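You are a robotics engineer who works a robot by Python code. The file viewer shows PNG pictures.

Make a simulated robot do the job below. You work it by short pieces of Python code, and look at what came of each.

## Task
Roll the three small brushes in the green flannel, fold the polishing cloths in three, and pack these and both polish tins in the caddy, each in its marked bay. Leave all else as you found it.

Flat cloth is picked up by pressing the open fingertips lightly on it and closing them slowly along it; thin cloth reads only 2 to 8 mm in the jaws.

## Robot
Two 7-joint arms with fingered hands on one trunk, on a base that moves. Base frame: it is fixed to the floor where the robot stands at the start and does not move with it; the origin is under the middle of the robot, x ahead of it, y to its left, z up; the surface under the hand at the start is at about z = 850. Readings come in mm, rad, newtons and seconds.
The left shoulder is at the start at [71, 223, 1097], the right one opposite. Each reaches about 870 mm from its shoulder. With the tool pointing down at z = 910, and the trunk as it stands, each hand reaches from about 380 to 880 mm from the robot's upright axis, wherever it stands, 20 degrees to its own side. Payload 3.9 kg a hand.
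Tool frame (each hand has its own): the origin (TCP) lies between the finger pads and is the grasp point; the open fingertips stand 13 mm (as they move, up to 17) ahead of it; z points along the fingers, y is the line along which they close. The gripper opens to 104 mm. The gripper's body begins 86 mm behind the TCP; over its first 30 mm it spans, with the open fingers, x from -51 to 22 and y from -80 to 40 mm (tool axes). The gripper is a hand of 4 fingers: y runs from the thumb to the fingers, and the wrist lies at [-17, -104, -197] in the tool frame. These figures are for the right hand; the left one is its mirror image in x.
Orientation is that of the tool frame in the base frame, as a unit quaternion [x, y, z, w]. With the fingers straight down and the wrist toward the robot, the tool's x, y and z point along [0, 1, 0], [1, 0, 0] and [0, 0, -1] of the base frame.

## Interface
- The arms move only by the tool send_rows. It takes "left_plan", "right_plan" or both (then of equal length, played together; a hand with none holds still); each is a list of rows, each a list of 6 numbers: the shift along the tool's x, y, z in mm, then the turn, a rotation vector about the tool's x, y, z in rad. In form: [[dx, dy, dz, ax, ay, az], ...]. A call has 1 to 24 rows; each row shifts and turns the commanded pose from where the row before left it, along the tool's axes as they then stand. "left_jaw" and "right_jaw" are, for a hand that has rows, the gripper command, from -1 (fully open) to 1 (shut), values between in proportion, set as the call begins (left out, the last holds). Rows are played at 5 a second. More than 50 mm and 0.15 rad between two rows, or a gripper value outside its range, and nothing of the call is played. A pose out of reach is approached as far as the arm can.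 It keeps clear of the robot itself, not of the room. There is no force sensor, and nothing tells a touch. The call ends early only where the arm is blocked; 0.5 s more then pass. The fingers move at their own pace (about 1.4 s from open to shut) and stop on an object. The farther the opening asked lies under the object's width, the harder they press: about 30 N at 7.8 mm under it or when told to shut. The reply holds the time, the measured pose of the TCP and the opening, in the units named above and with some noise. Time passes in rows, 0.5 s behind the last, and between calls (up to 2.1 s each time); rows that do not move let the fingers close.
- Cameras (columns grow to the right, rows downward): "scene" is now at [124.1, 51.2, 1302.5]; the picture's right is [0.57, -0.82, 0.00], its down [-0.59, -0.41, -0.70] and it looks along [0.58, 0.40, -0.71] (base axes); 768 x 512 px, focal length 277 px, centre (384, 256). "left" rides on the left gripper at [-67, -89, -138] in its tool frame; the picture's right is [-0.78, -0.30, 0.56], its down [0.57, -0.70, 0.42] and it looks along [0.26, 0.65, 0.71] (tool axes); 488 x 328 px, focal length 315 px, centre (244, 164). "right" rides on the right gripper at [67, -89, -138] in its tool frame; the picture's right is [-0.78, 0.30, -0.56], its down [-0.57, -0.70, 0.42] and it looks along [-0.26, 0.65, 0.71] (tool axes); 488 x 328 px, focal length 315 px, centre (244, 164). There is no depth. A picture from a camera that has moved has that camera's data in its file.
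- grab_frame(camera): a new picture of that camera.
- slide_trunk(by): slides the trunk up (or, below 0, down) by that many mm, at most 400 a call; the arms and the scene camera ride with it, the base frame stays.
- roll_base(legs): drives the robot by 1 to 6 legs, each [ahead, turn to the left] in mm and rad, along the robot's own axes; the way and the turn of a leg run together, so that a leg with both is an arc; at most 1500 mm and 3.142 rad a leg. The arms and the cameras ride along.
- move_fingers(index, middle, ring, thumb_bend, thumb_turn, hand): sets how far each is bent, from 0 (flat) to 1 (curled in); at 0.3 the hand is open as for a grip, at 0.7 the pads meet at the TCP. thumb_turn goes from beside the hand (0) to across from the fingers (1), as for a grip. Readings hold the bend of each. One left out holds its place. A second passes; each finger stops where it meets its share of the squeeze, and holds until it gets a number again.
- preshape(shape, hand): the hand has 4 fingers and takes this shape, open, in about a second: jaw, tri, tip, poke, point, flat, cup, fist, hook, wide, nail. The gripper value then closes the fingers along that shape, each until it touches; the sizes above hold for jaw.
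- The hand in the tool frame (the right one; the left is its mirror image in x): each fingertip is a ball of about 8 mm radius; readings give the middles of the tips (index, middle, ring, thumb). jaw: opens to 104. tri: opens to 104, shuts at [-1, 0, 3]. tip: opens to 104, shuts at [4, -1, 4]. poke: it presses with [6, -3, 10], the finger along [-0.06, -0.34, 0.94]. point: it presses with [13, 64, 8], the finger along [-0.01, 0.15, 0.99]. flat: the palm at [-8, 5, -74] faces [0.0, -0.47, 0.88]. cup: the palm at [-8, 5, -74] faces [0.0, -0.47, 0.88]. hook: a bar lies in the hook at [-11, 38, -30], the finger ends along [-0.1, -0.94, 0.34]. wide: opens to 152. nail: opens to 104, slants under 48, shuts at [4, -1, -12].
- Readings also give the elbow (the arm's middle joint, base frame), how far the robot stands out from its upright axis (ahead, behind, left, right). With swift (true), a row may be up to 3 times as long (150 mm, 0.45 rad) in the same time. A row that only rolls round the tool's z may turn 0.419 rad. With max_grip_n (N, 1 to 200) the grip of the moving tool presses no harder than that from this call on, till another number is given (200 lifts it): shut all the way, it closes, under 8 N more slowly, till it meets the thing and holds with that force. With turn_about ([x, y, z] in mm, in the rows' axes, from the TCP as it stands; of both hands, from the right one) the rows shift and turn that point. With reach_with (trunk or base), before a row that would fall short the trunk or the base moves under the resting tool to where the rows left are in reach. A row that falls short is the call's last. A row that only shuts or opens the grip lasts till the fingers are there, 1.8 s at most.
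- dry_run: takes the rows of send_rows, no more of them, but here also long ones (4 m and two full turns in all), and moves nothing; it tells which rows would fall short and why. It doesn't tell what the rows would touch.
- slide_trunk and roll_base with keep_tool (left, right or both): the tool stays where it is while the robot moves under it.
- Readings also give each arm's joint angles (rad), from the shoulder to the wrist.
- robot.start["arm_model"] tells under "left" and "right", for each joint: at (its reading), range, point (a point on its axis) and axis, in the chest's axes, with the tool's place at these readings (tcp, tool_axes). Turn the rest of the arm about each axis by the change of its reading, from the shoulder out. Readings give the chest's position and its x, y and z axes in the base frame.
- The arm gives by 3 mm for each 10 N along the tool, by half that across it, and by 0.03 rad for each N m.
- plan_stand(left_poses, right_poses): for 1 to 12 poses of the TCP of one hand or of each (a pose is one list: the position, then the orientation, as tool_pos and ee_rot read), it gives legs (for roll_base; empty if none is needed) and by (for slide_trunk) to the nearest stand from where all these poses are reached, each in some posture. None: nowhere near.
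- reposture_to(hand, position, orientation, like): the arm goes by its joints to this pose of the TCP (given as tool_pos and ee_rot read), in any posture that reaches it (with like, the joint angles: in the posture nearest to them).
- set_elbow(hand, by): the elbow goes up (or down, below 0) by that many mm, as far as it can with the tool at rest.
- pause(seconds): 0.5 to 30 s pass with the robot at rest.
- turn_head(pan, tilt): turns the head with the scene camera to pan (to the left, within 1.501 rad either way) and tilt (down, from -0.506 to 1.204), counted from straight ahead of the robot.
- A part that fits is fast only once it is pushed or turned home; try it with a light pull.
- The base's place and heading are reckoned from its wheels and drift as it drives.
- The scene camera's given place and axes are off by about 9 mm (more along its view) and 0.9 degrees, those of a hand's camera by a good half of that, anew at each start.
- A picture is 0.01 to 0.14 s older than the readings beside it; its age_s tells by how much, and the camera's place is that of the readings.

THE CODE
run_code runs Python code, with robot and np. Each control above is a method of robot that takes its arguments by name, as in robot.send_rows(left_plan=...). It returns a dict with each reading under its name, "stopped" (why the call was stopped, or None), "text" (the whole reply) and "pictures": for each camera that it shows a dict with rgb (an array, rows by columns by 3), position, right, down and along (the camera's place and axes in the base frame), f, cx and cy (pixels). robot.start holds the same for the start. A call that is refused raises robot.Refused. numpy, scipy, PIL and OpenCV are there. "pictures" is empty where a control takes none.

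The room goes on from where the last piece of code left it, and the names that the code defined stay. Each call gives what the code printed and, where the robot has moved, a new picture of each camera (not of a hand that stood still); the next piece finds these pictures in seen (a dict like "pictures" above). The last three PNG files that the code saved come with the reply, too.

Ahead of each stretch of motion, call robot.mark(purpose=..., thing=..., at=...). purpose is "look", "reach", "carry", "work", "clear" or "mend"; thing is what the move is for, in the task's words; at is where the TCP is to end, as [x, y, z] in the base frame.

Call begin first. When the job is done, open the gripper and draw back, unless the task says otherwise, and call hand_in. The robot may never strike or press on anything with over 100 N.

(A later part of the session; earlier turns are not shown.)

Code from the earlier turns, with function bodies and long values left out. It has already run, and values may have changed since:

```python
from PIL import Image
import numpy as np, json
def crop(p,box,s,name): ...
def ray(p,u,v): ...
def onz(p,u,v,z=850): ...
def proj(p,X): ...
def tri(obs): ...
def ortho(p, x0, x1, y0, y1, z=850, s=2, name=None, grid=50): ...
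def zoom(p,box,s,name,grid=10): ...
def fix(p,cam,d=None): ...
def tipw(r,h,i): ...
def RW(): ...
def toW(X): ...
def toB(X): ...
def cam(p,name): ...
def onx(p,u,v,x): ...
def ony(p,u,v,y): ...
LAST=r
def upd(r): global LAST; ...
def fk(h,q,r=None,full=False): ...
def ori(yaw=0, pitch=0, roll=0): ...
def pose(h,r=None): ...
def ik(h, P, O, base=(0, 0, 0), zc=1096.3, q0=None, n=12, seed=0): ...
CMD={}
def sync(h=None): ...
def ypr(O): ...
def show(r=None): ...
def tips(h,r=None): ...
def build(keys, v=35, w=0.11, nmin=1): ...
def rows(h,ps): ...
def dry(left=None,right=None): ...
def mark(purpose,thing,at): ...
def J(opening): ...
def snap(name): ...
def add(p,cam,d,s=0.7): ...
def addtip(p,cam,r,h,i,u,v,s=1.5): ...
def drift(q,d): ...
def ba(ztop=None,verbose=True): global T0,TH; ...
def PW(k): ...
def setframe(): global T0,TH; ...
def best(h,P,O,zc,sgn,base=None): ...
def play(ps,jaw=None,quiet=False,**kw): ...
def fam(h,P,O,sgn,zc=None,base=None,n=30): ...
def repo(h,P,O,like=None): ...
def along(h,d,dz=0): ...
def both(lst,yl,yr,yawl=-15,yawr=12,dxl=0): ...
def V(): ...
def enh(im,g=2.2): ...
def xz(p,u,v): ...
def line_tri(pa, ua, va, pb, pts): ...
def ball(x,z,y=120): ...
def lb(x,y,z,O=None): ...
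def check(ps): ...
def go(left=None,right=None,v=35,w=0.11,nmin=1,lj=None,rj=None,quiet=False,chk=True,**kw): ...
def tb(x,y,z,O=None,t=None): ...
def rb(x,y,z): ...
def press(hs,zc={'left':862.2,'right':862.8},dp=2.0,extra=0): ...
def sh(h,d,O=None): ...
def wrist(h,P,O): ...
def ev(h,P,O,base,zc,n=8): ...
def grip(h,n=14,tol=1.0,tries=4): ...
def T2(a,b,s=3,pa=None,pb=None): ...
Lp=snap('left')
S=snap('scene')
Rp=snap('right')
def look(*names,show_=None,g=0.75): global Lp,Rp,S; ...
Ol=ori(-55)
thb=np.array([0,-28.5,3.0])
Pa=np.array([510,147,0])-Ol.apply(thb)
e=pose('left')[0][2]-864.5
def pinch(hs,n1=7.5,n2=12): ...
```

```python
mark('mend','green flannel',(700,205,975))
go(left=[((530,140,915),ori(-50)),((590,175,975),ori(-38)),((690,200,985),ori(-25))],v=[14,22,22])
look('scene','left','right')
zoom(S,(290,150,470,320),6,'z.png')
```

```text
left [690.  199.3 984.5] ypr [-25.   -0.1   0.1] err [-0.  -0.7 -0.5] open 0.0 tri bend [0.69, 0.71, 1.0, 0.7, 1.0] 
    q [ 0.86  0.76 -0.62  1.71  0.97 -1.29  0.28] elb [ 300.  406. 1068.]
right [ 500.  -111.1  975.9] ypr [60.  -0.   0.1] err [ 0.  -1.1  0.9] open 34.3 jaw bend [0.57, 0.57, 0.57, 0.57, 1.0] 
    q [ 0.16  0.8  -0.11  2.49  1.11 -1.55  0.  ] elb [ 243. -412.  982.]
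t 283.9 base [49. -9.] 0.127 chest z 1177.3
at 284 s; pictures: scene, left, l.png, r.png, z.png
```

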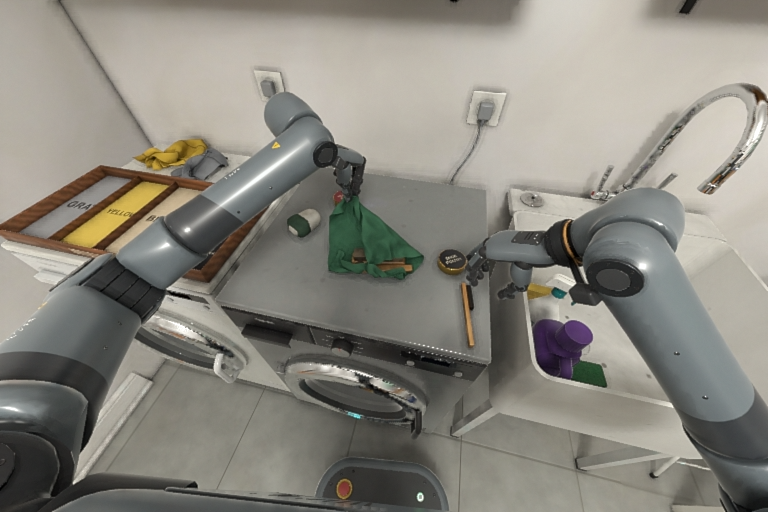

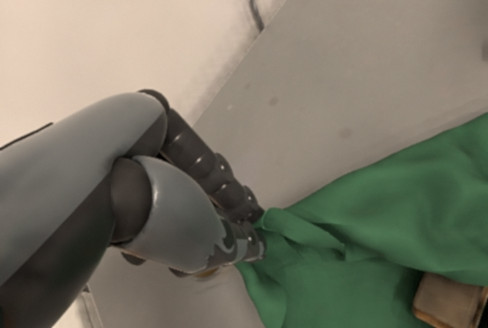

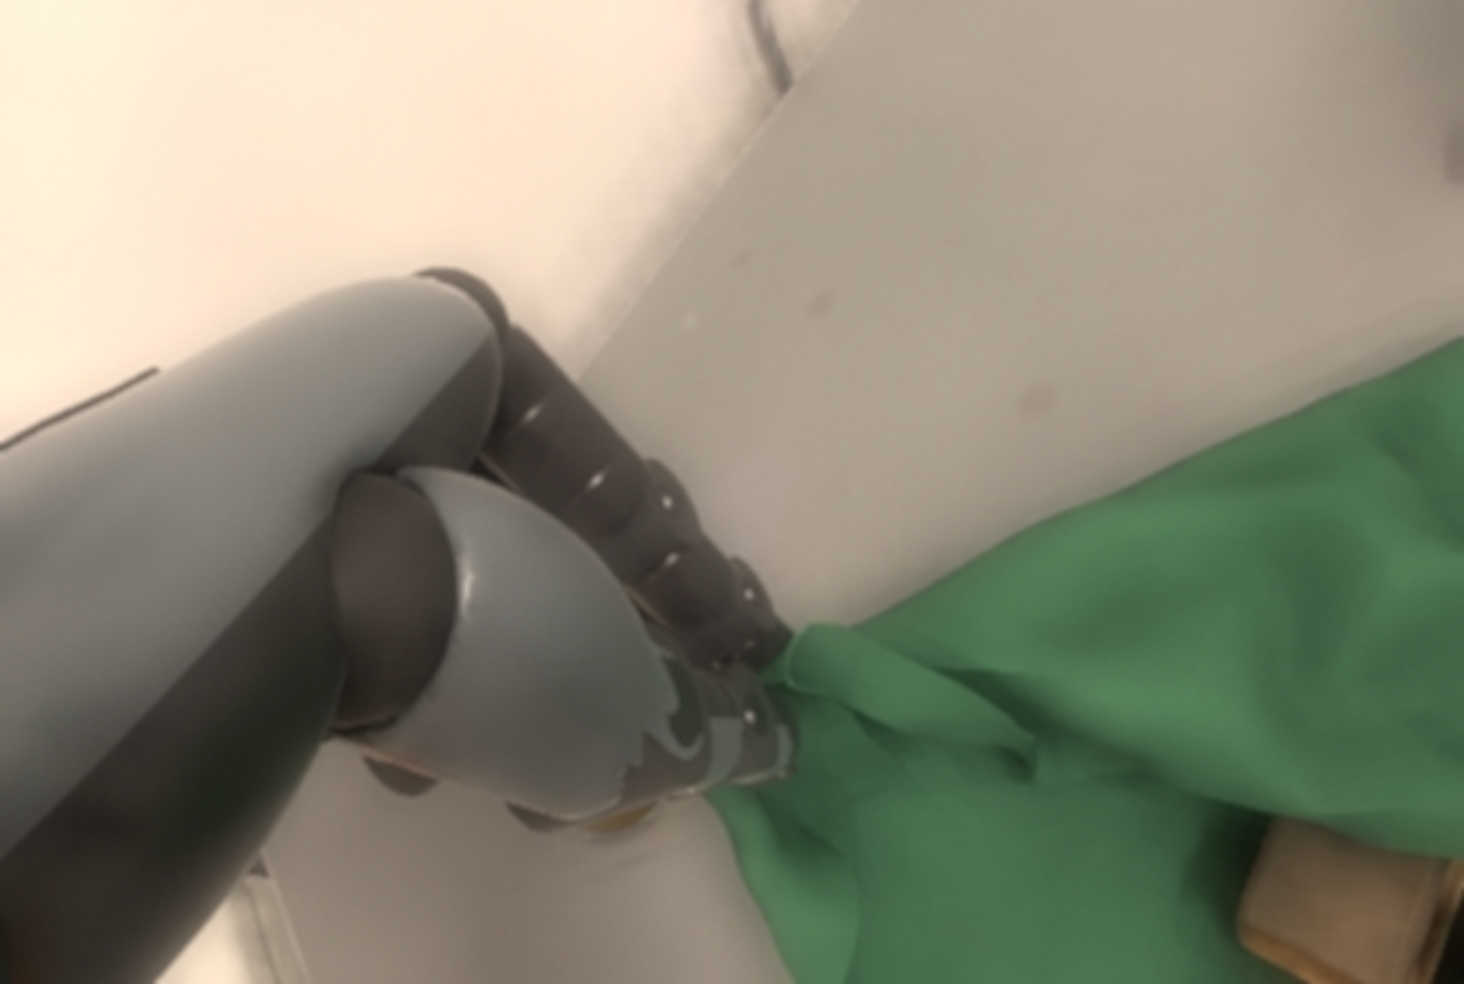

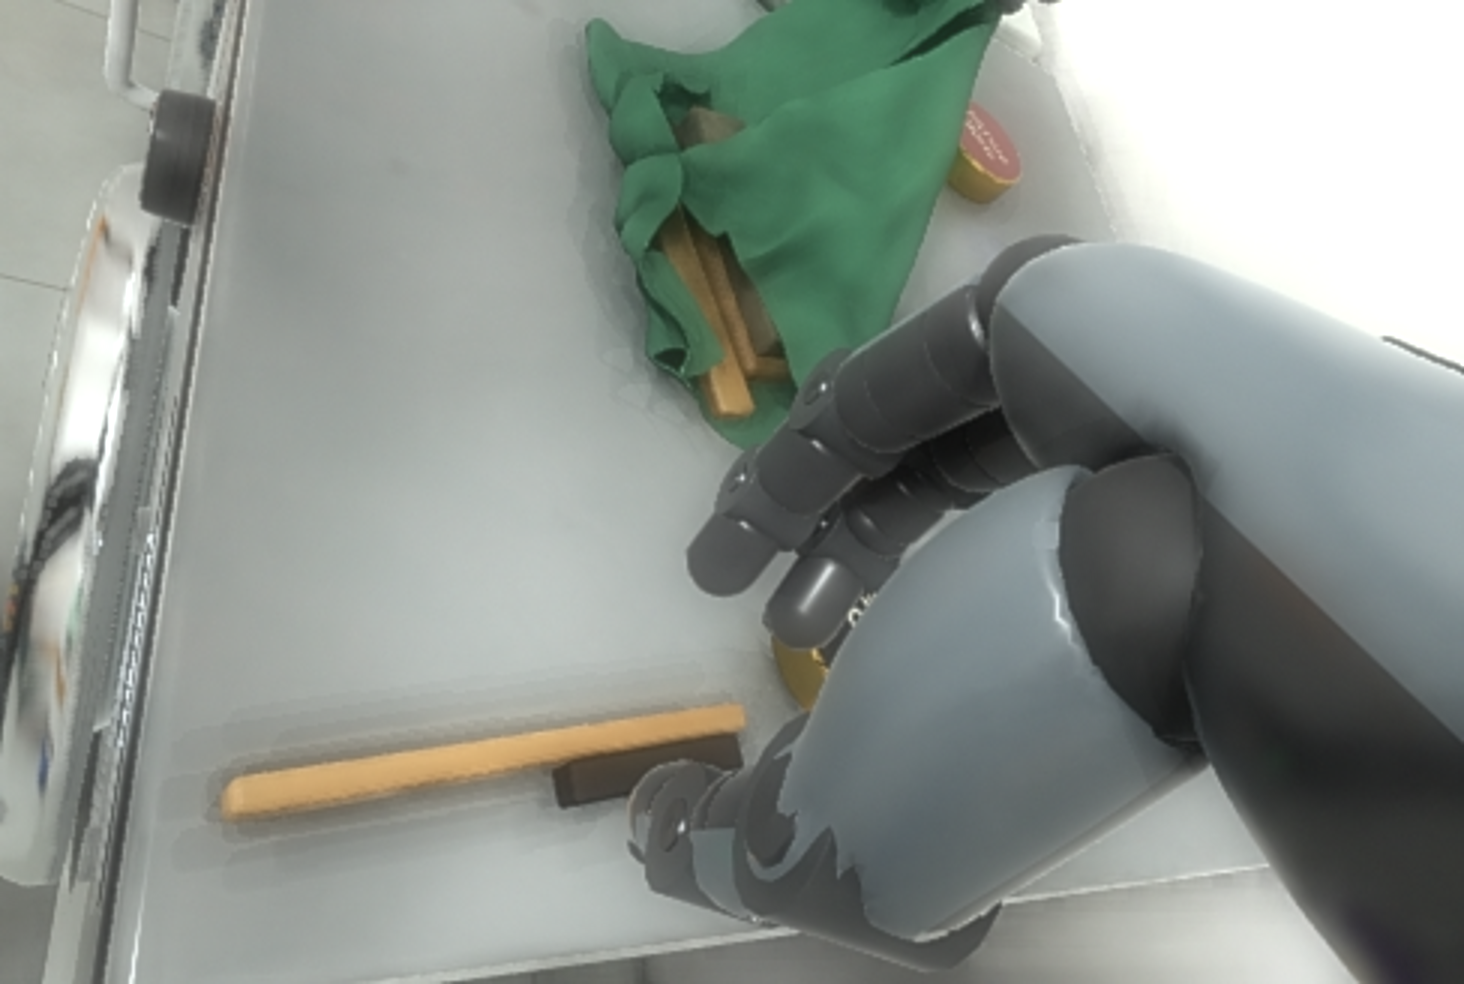

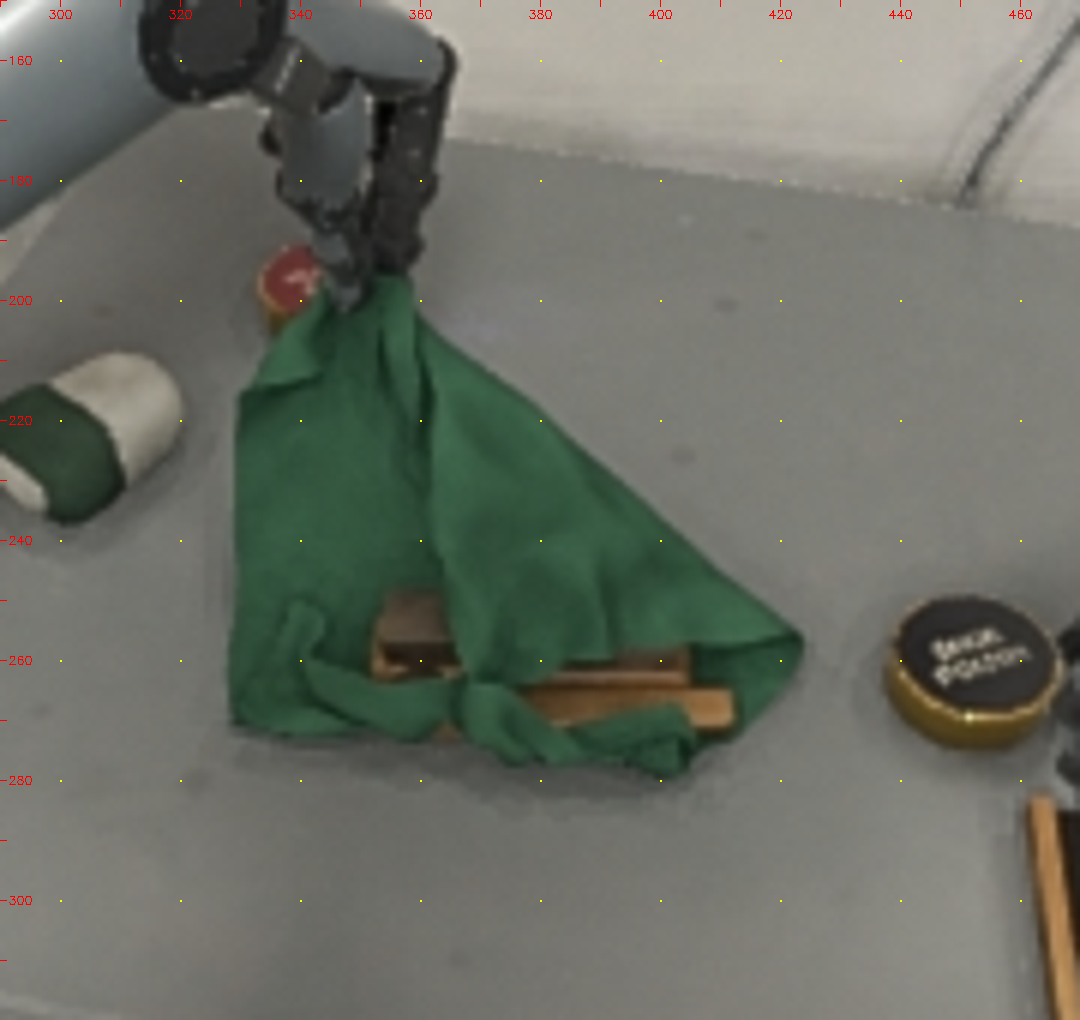

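```python
look('scene','left','right')
Image.fromarray(enh(zoom(Rp,(180,0,310,160),7,None),0.6)).save('r.png')
Image.fromarray(enh(zoom(S,(322,230,430,288),13,None,grid=5),0.6)).save('z.png')
ortho(S,520,800,-60,280,z=862,s=3,name='o.png')
```

```text
at 284 s; pictures: r.png, z.png, o.png
```

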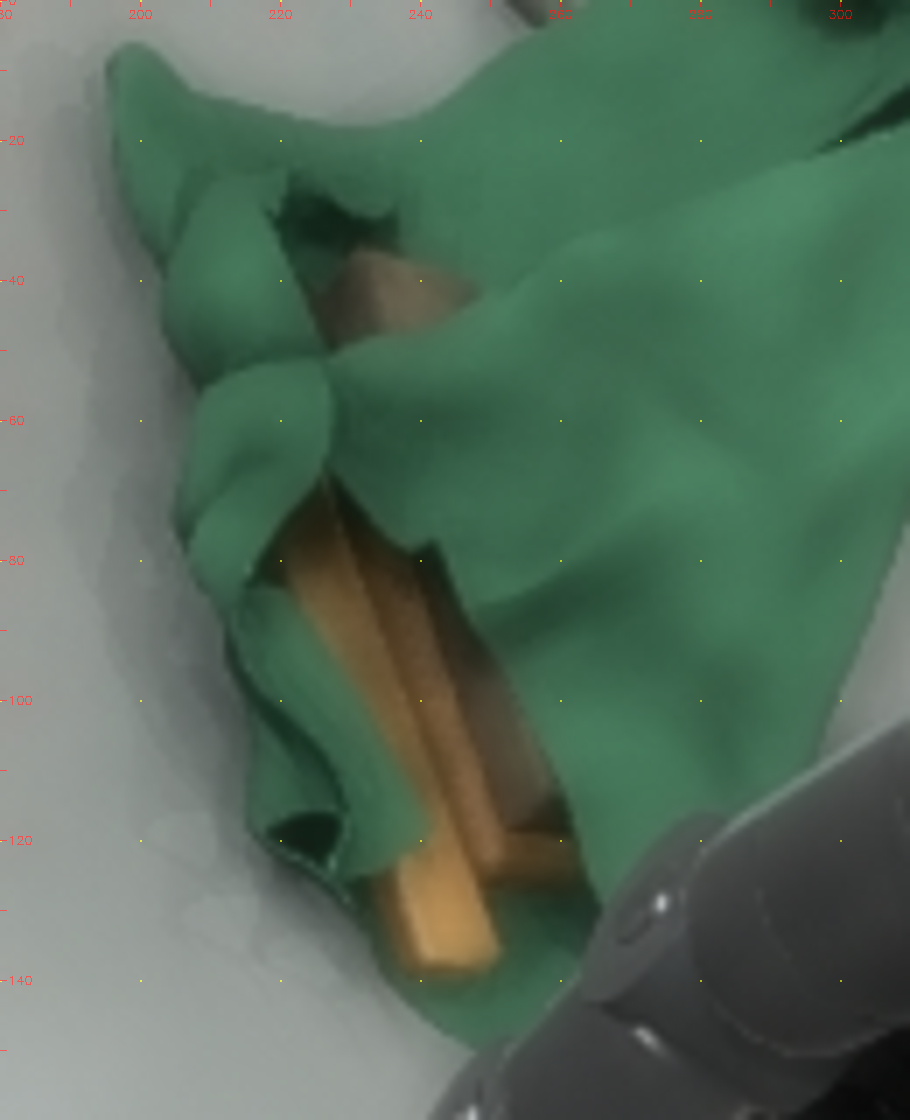

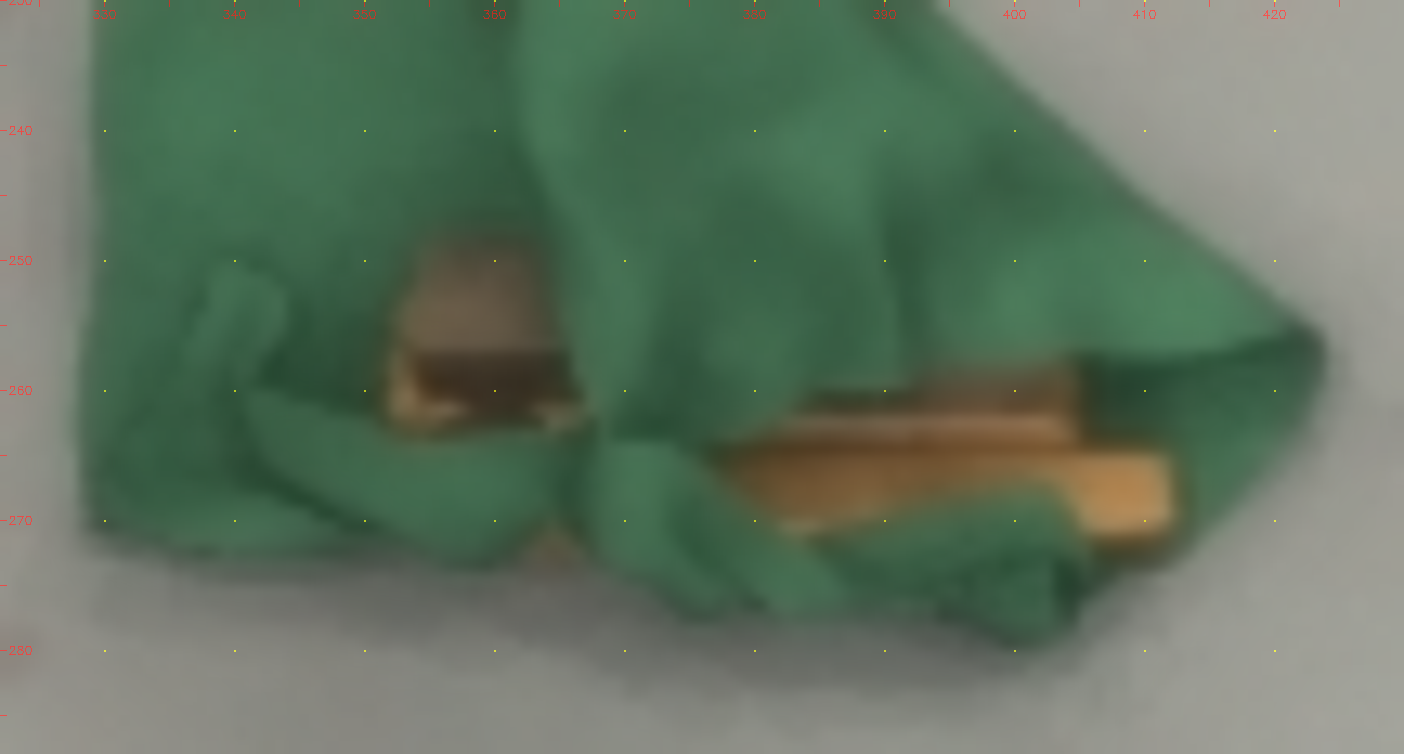

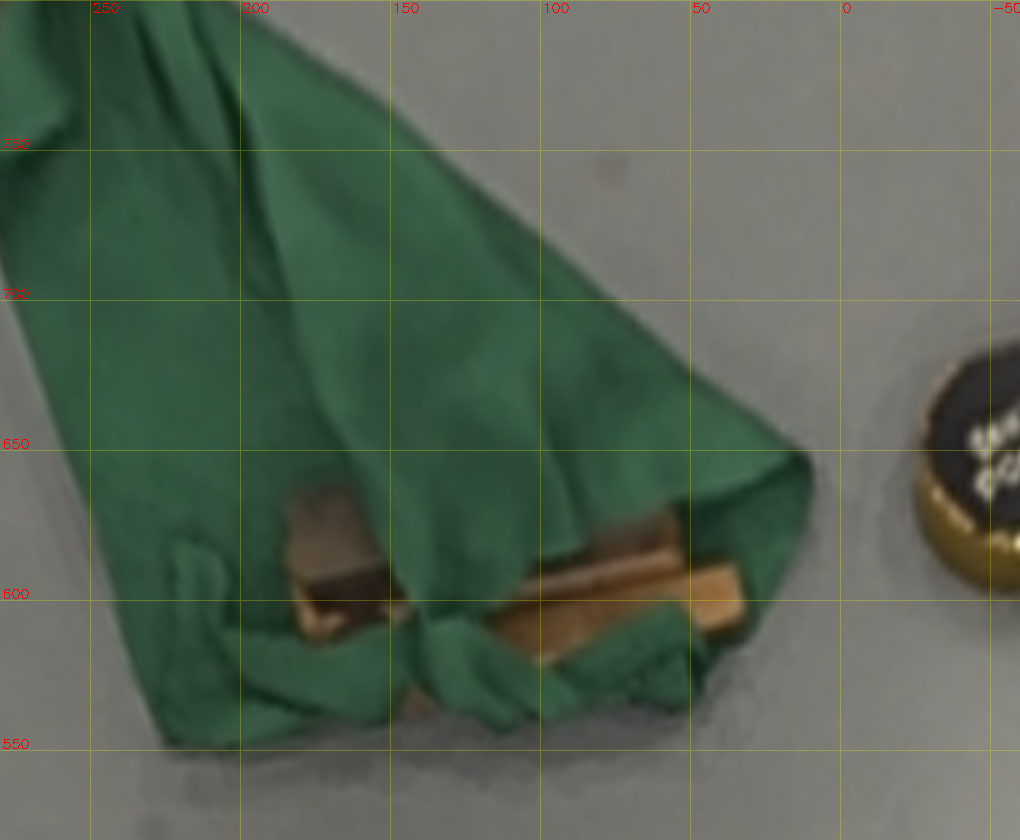

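```python
def T3(*a):
    P,e=tri(list(a)); print(P.round(1),np.round(e,1).tolist()); return P
T3((S,352.7,257),(Rp,230.5,36),(Lp,1242/3,905/3))
T3((S,404.5,262),(Rp,251,120))
T3((S,411.8,265.2),(Rp,251,135.5))
T3((S,411.5,270.5),(Rp,240,137))
T3((S,392,260),(Rp,247.5,88))
T3((S,384,260.5),(Rp,242,77.5))
T3((S,377,264),(Rp,227,68))
T3((S,368,263.5),(Rp,227,51))
T3((S,423.5,256.5),(Rp,275,147))
print(onz(Lp,1272/3,818/3,879).round(), onz(Lp,1400/3,850/3,885).round())
```

```text
[608.4 182.1 867.2] [[0.0, -2.4], [5.8, 6.7], [15.9, 22.2]]
[608.7  53.4 871. ] [[-0.1, 0.4], [0.8, -0.1]]
[608.6  35.  865.1] [[-0.0, 0.1], [0.2, -0.0]]
[596.6  33.5 859.6] [[-0.0, 0.2], [0.3, -0.1]]
[593.5  81.5 890.5] [[0.0, -0.1], [-0.2, 0.0]]
[591.8 100.  885.9] [[0.0, -0.1], [-0.2, 0.0]]
[578.6 114.2 881. ] [[-0.1, 1.0], [1.9, -0.4]]
[574.8 134.2 886.3] [[0.0, -0.2], [-0.4, 0.1]]
[623.2  11.1 886.3] [[-0.1, 0.2], [0.4, -0.0]]
[625. 157. 879.] [603. 149. 885.]
at 284 s; pictures: none, as the robot has not moved
```

```python
K=[((615,160,1045),ori(-30,18)),((580,140,1130),ori(-35,38)),((590,130,1200),ori(-38,52)),((600,125,1275),ori(-40,62))]
dry(left=K)
for P,O in K:
    s=fam('left',P,O,-1)+fam('left',P,O,1)
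    for m,q,e in sorted(s,key=lambda a:-a[0])[:2]: print(P,round(m,2),q.round(2),e.round())
```

```text
every row is in reach
(615, 160, 1045) 0.37 [ 0.48  0.18 -0.12  2.14  0.53 -1.58 -0.06] [252. 276. 939.]
(615, 160, 1045) 0.36 [ 0.48  0.3  -0.17  2.15  0.6  -1.51  0.02] [248. 308. 946.]
(580, 140, 1130) 0.35 [ 1.69  1.66 -1.78  2.17 -0.84 -0.05  2.6 ] [ 166.  489. 1286.]
(580, 140, 1130) 0.29 [ 1.56  1.67 -1.68  2.23 -0.46 -0.1   2.19] [ 165.  492. 1275.]
(590, 130, 1200) 0.38 [ 0.84  1.53 -0.79  2.14 -0.68 -0.03  2.31] [ 170.  504. 1204.]
(590, 130, 1200) 0.33 [ 0.5   0.12  0.26  2.07 -2.13  1.24  2.67] [257. 270. 941.]
(600, 125, 1275) 0.44 [ 0.78  1.39 -0.59  2.07 -0.56 -0.01  2.15] [ 193.  498. 1172.]
(600, 125, 1275) 0.44 [ 1.34  1.63 -0.96  2.07 -2.4  -0.02 -1.95] [ 169.  493. 1271.]
at 284 s; pictures: scene
```

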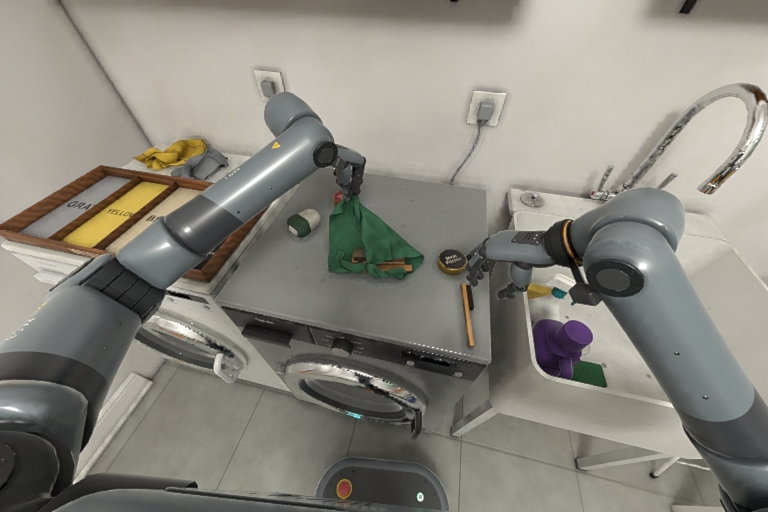

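```python
mark('mend','green flannel',(600,125,1275))
go(left=K[:2],v=16,max_grip_n=14)
look('scene','right')
zoom(S,(290,130,490,350),5,'z.png')
```

```text
left [ 579.7  140.2 1129.7] ypr [-35.1  37.8  -0.4] err [-0.3  0.2 -0.3] open 0.0 tri bend [0.7, 0.71, 1.0, 0.7, 1.0] 
    q [ 0.41  0.86 -0.24  2.4   0.85 -0.92  0.36] elb [ 194.  444. 1017.]
right [ 499.9 -110.9  976. ] ypr [60.  -0.   0.1] err [-0.1 -0.9  1. ] open 34.3 jaw bend [0.57, 0.57, 0.57, 0.57, 1.0] 
    q [ 0.16  0.8  -0.11  2.49  1.11 -1.55  0.  ] elb [ 243. -412.  982.]
t 287.4 base [49. -9.] 0.127 chest z 1177.3
at 288 s; pictures: scene, left, r.png, z.png
```

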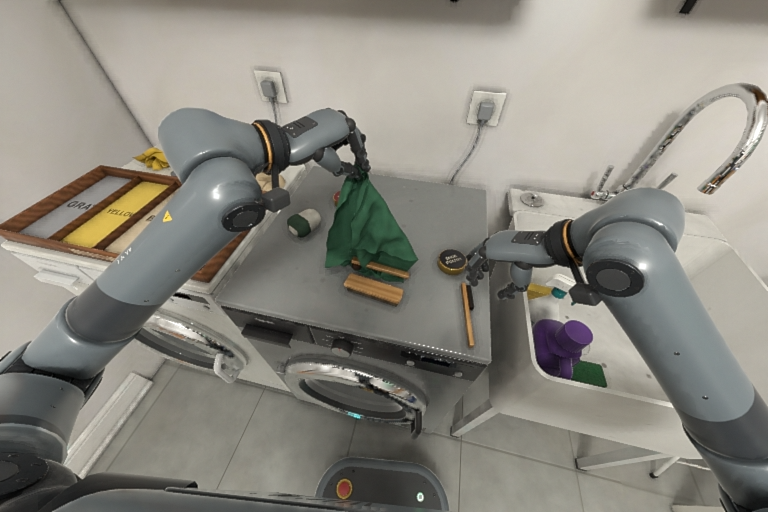

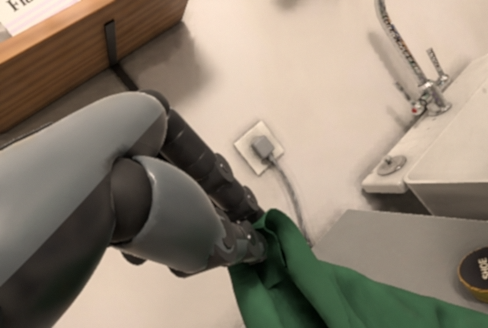

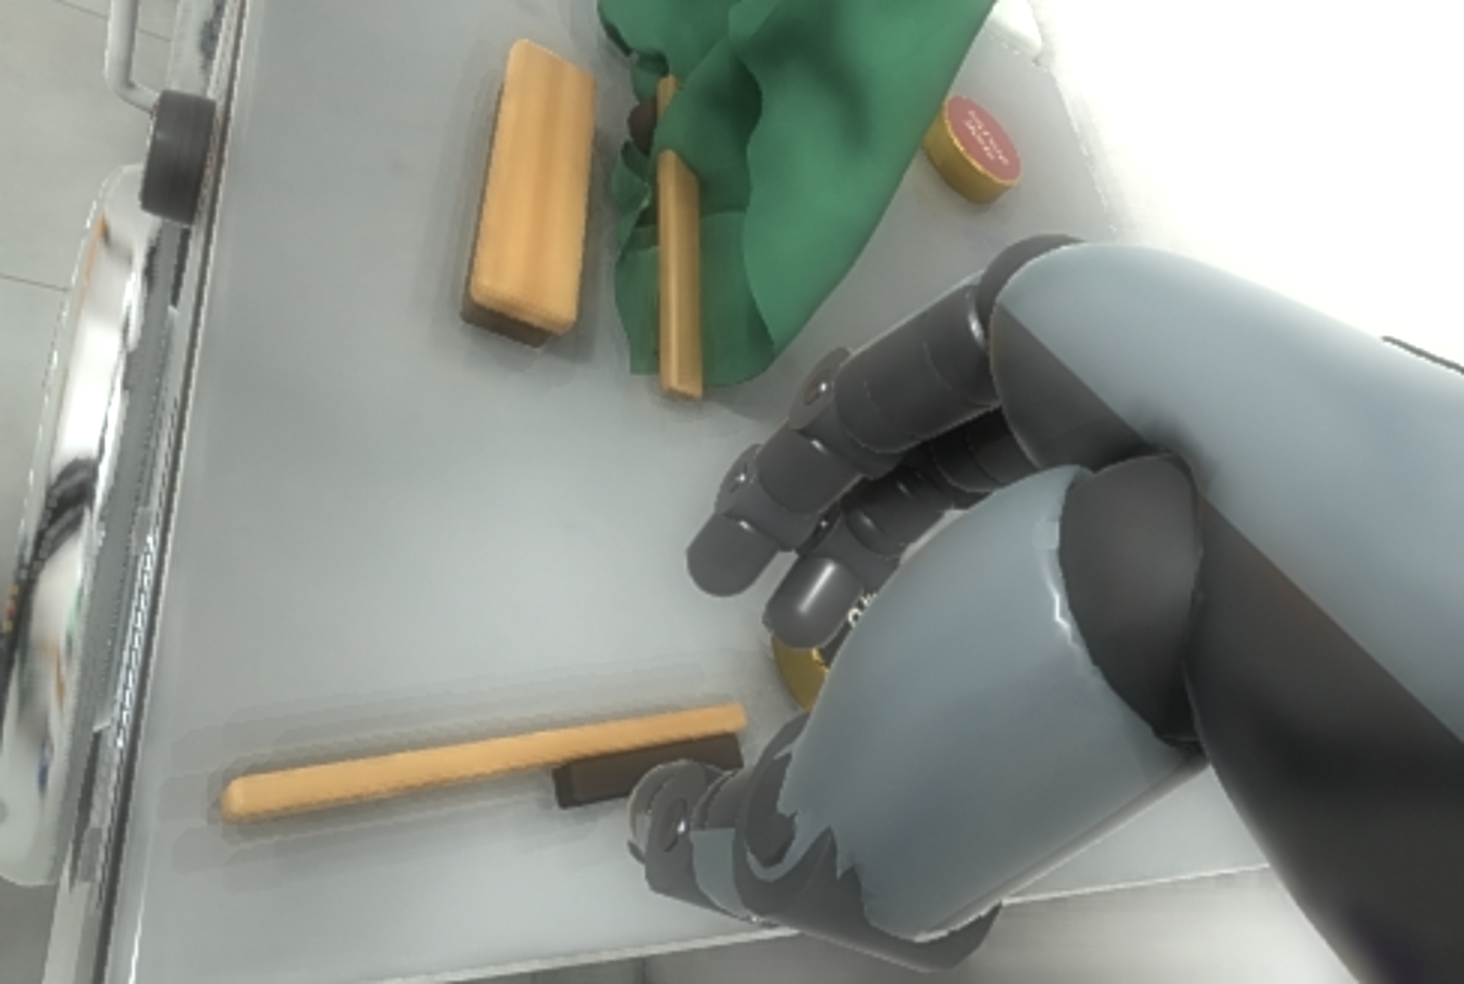

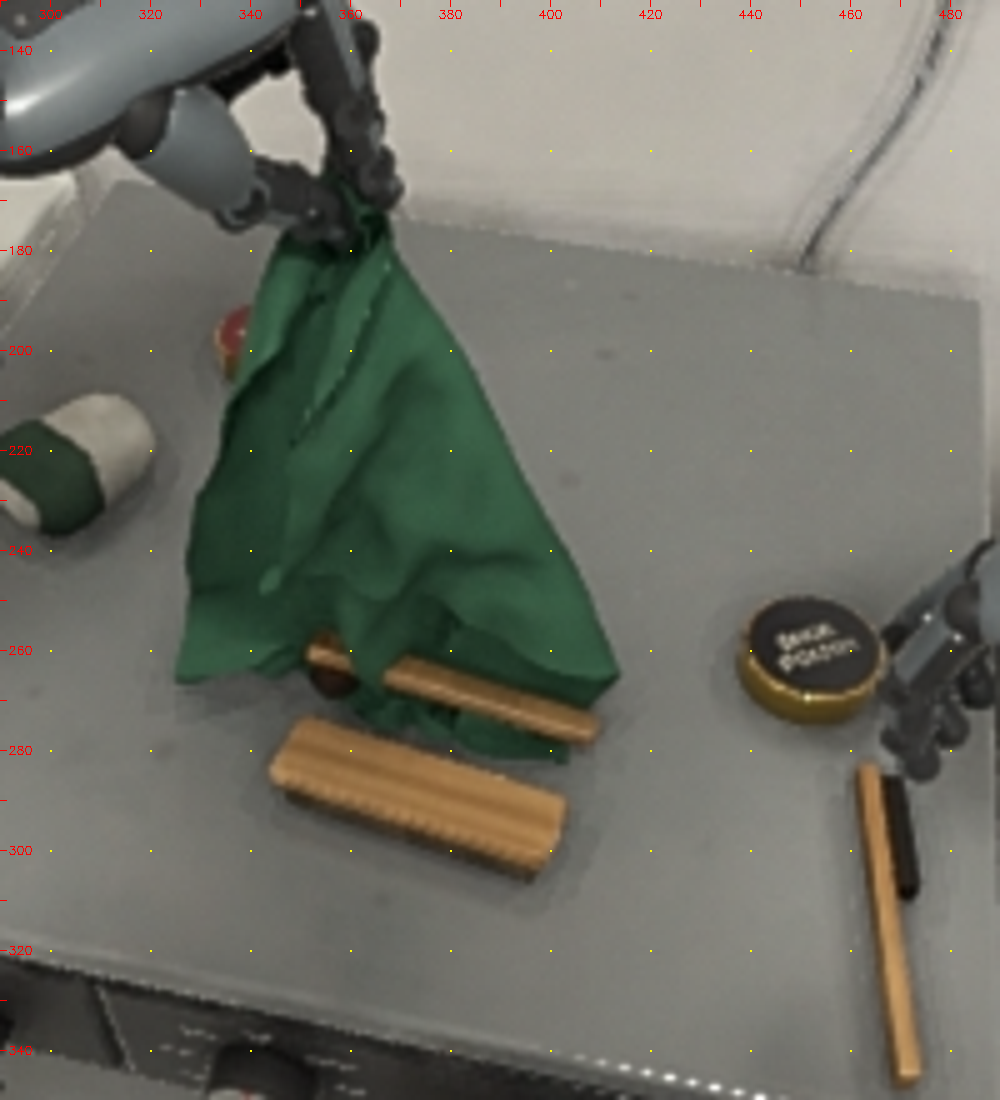

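```python
look('scene','right')
Image.fromarray(enh(zoom(Rp,(190,0,290,145),7,None),0.6)).save('r.png')
Image.fromarray(enh(zoom(S,(320,230,420,290),12,None,grid=5),0.6)).save('z.png')
T3((S,409.5,274),(Rp,224,131))
T3((S,367,265.5),(Rp,221.5,52))
T3((S,351.5,260.5),(Rp,223,26))
T3((S,403.5,282.3),(Rp,210,124))
```

```text
[576.9  36.1 863.8] [[-0.1, 1.9], [3.7, -0.9]]
[571.3 136.1 881.2] [[-0.0, 0.2], [0.3, -0.1]]
[572.8 173.2 888.8] [[0.0, -0.1], [-0.2, 0.0]]
[561.6  46.8 853.9] [[-0.0, 0.4], [0.8, -0.2]]
at 290 s; pictures: r.png, z.png
```

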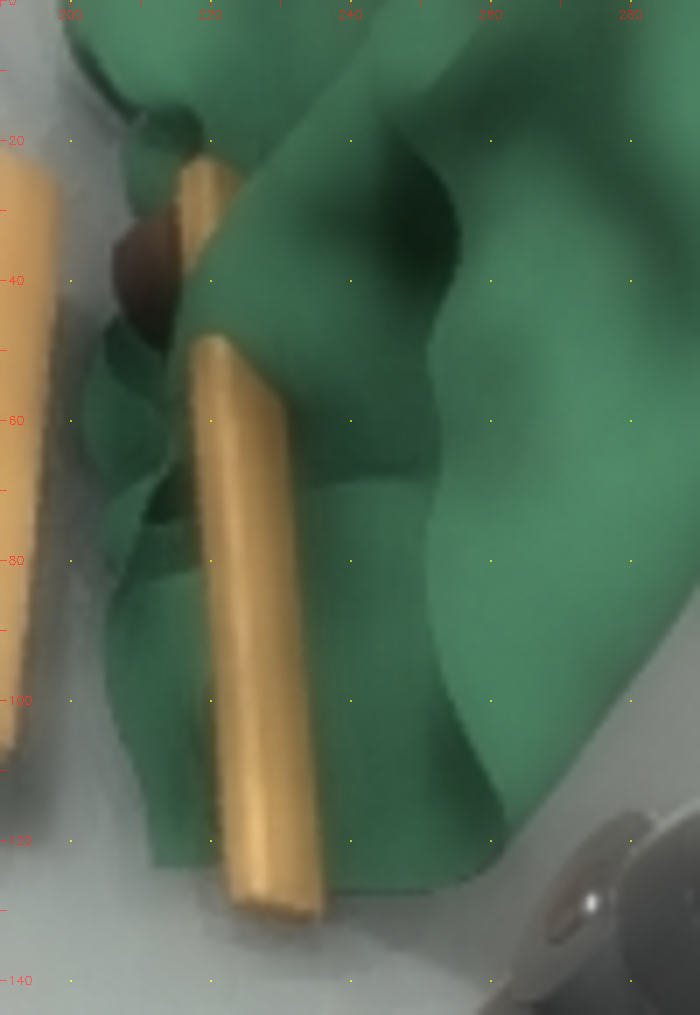

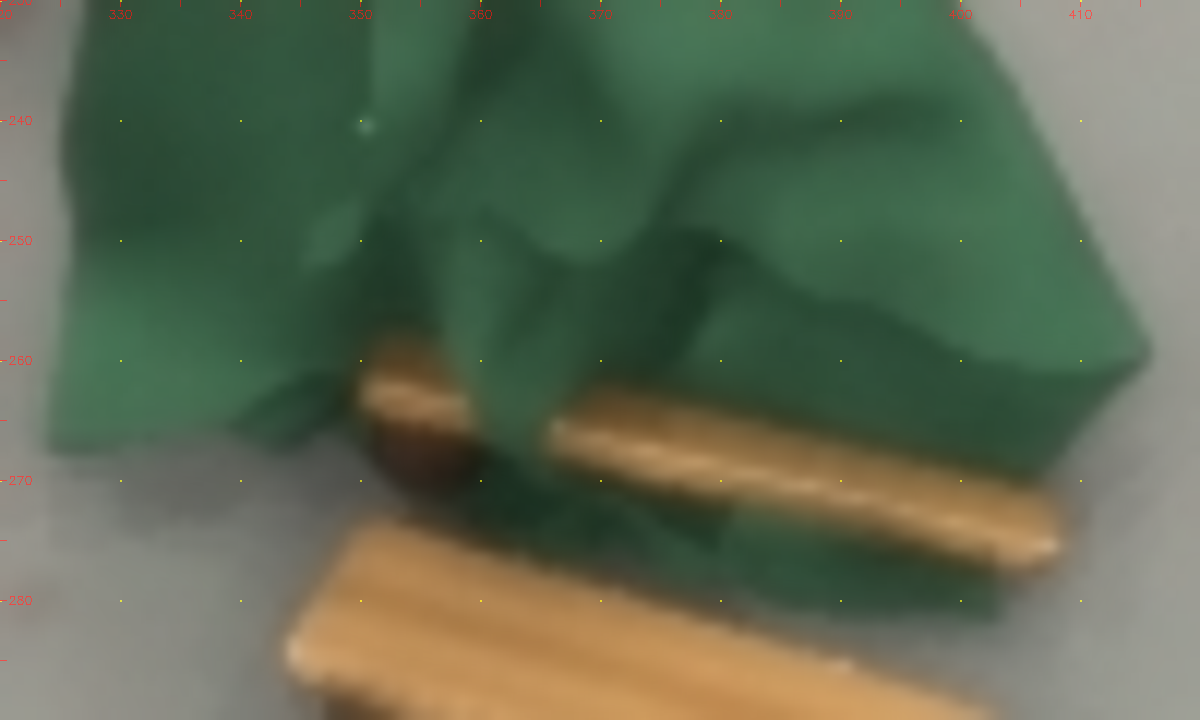

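```python
go(left=[((592,165,1185),ori(-37,48))],v=14)
look('scene','right')
Image.fromarray(enh(zoom(S,(290,130,470,320),5.5,None),0.7)).save('z.png')
```

```text
left [ 592.5  164.7 1185.2] ypr [-37.2  47.9   0. ] err [ 0.5 -0.3  0.2] open 0.0 tri bend [0.7, 0.71, 1.0, 0.7, 1.0] 
    q [ 0.4   0.87 -0.1   2.35  1.01 -0.78  0.23] elb [ 194.  448. 1019.]
right [ 500.  -110.9  975.9] ypr [60.  -0.   0.1] err [ 0.  -0.9  0.9] open 34.3 jaw bend [0.57, 0.57, 0.57, 0.57, 1.0] 
    q [ 0.16  0.8  -0.11  2.49  1.11 -1.55  0.  ] elb [ 243. -412.  982.]
t 291.2 base [49. -9.] 0.127 chest z 1177.3
at 291 s; pictures: scene, left, r.png, z.png
```

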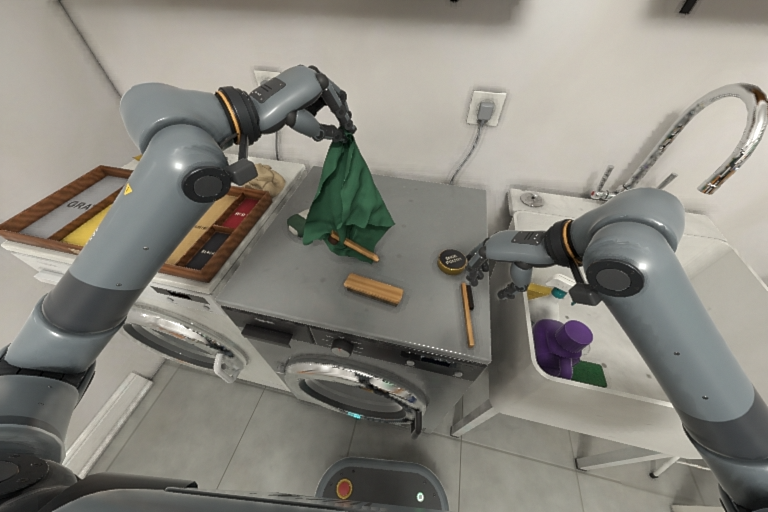

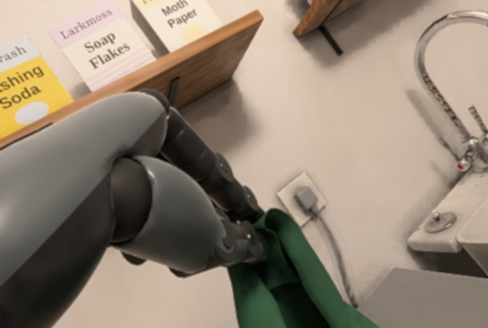

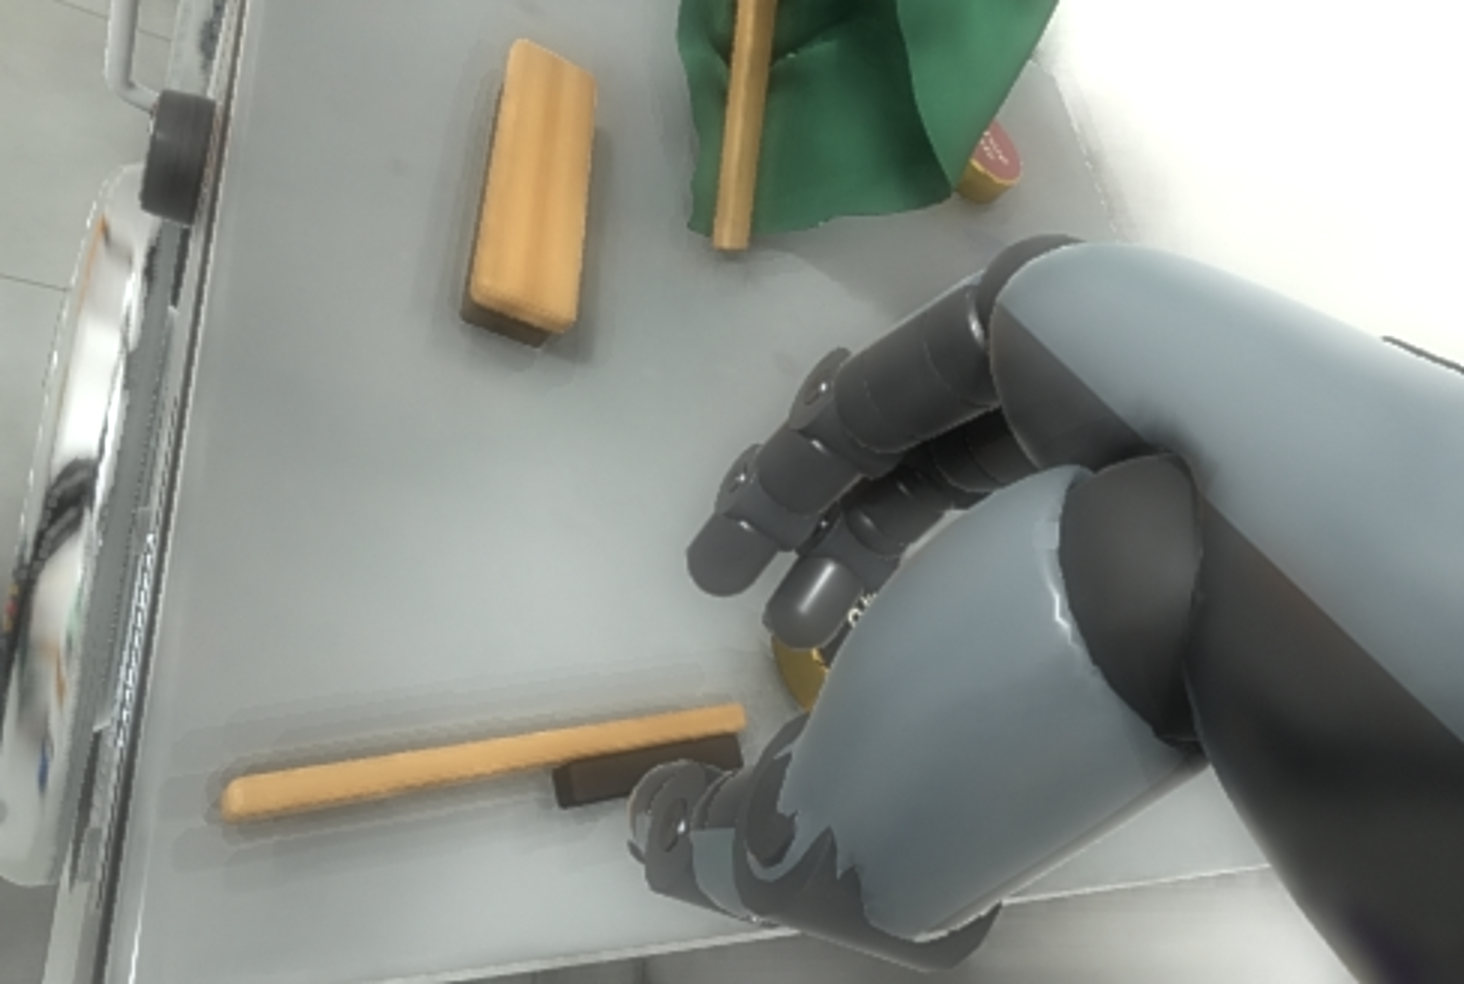

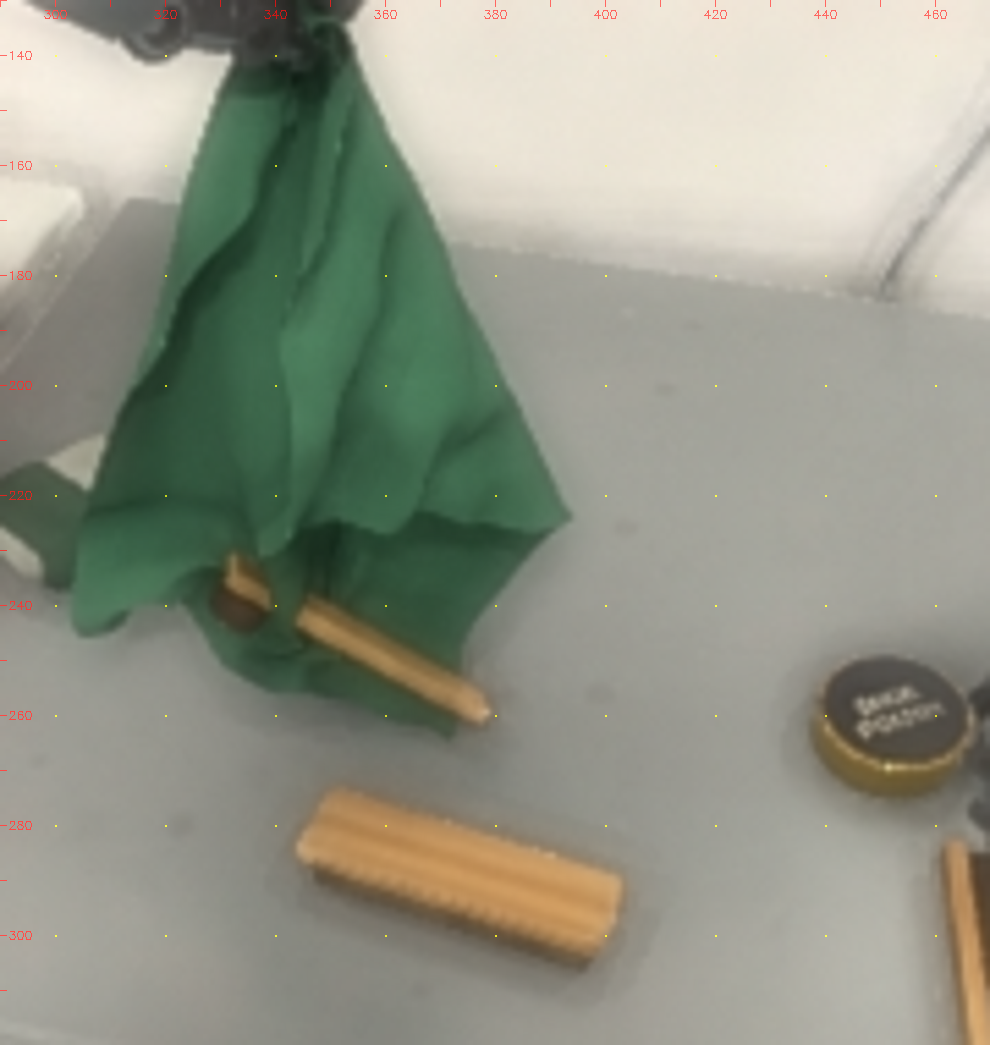

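```python
look('scene','right')
Image.fromarray(enh(zoom(Rp,(215,0,365,100),7,None),0.6)).save('r.png')
Image.fromarray(enh(zoom(S,(320,210,400,275),13,None,grid=5),0.6)).save('z.png')
T3((S,378.5,259.5),(Rp,244,81))
print(line_tri(Rp,252,2,S,[(331,234),(378,259)]))
T3((S,393.8,224),(Rp,316.5,65))
T3((S,372,264.5),(Rp,229,76))
```

```text
[610.3 117.2 865.4] [[0.1, -0.5], [-1.0, 0.1]]
(array([598.7, 195.1, 921.7]), np.float64(0.01))
[651.6  90.7 949. ] [[-0.0, 0.0], [0.0, -0.0]]
[598.9 131.4 853.1] [[-0.0, 0.2], [0.4, -0.1]]
at 294 s; pictures: r.png, z.png
```

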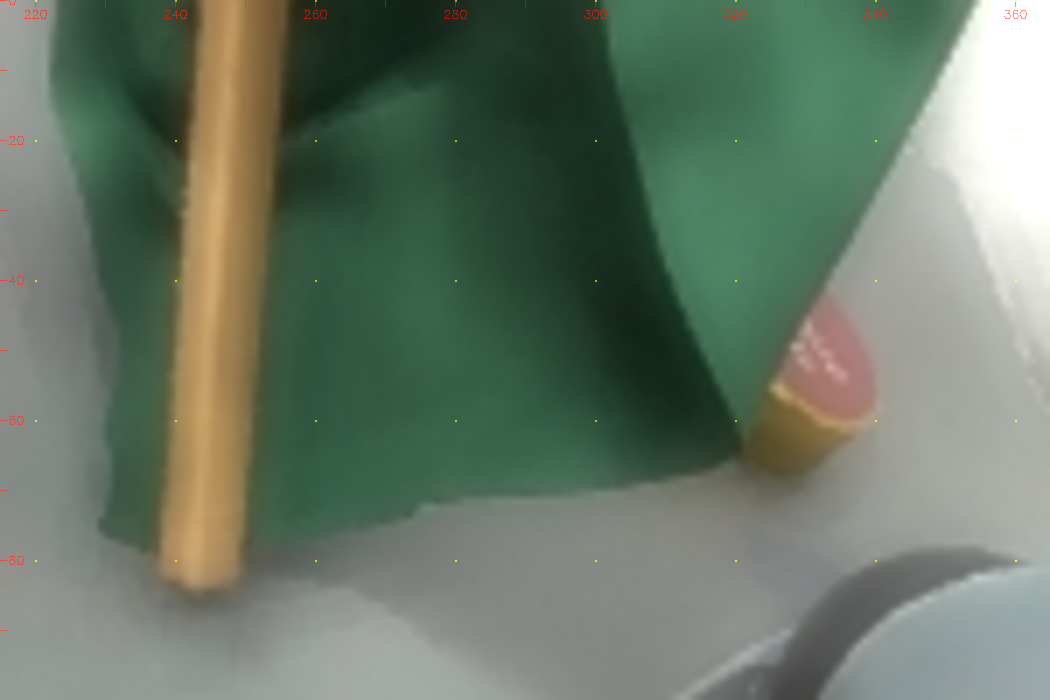

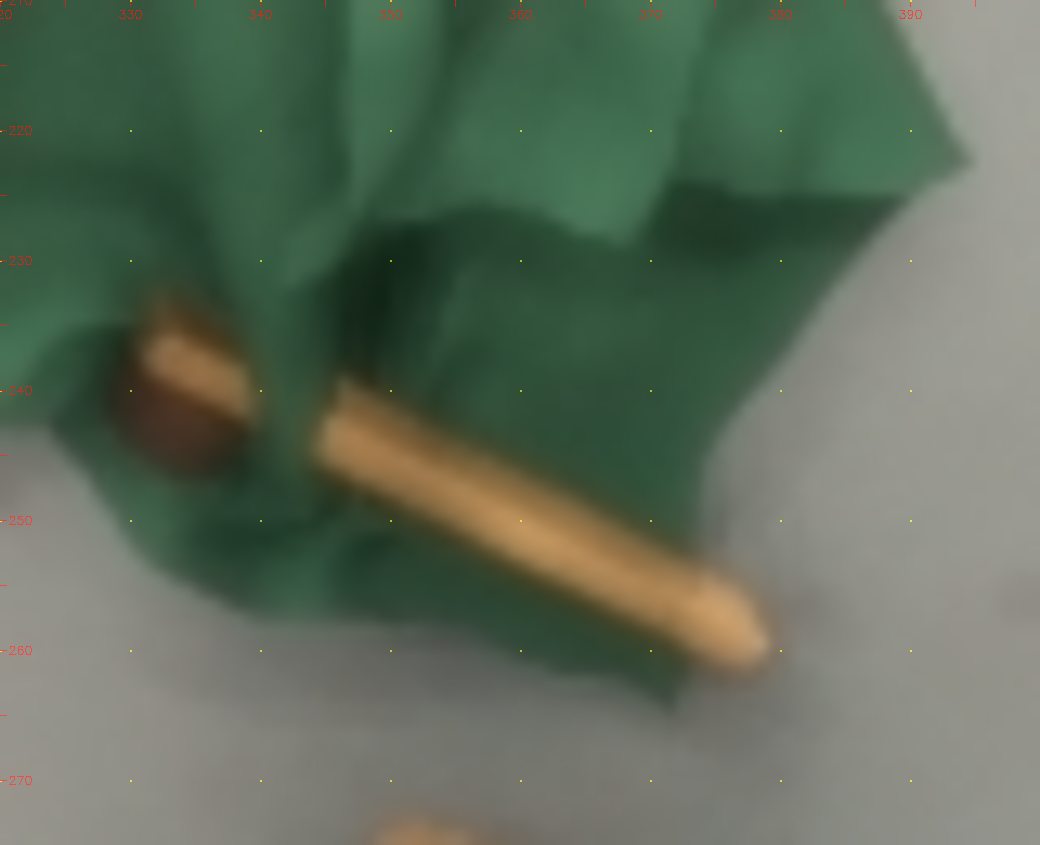

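```python
Od=ori(9,0,36)
hp=np.array([606.5,148,883.5]); Pd=hp-Od.apply([0,0,2.5]); zt=Od.apply([0,0,-1])
mark('mend','small brush (dauber)',Pd)
go(right=[((560,0,965),ori(25,0,22)),(Pd+zt*75+[-12,0,0],Od),(Pd+zt*28+[-2,0,0],Od)],v=[32,25,14],w=0.12,rj=J(30))
print(tips('right').round(1))
look('scene','right')
Image.fromarray(enh(zoom(S,(290,130,470,320),5.5,None),0.7)).save('z.png')
```

```text
left [ 592.4  164.5 1185. ] ypr [-37.2  47.9   0. ] err [ 0.4 -0.5  0. ] open 0.0 tri bend [0.7, 0.71, 1.0, 0.7, 1.0] 
    q [ 0.4   0.87 -0.1   2.35  1.01 -0.78  0.23] elb [ 194.  448. 1019.]
right [606.6 130.3 908.2] ypr [ 8.9 -0.1 35.9] err [-0.7  0.   0. ] open 30.5 jaw bend [0.58, 0.59, 0.59, 0.58, 1.0] 
    q [ 0.4   0.23 -0.63  1.89  0.31 -1.17  1.06] elb [ 294. -238.  926.]
t 297.0 base [49. -9.] 0.127 chest z 1177.3
[[627.9 143.1 910. ]
 [630.  127.6 898.2]
 [634.  109.7 889.9]
 [582.8 128.1 905.6]]
at 297 s; pictures: scene, right, r.png, z.png
```

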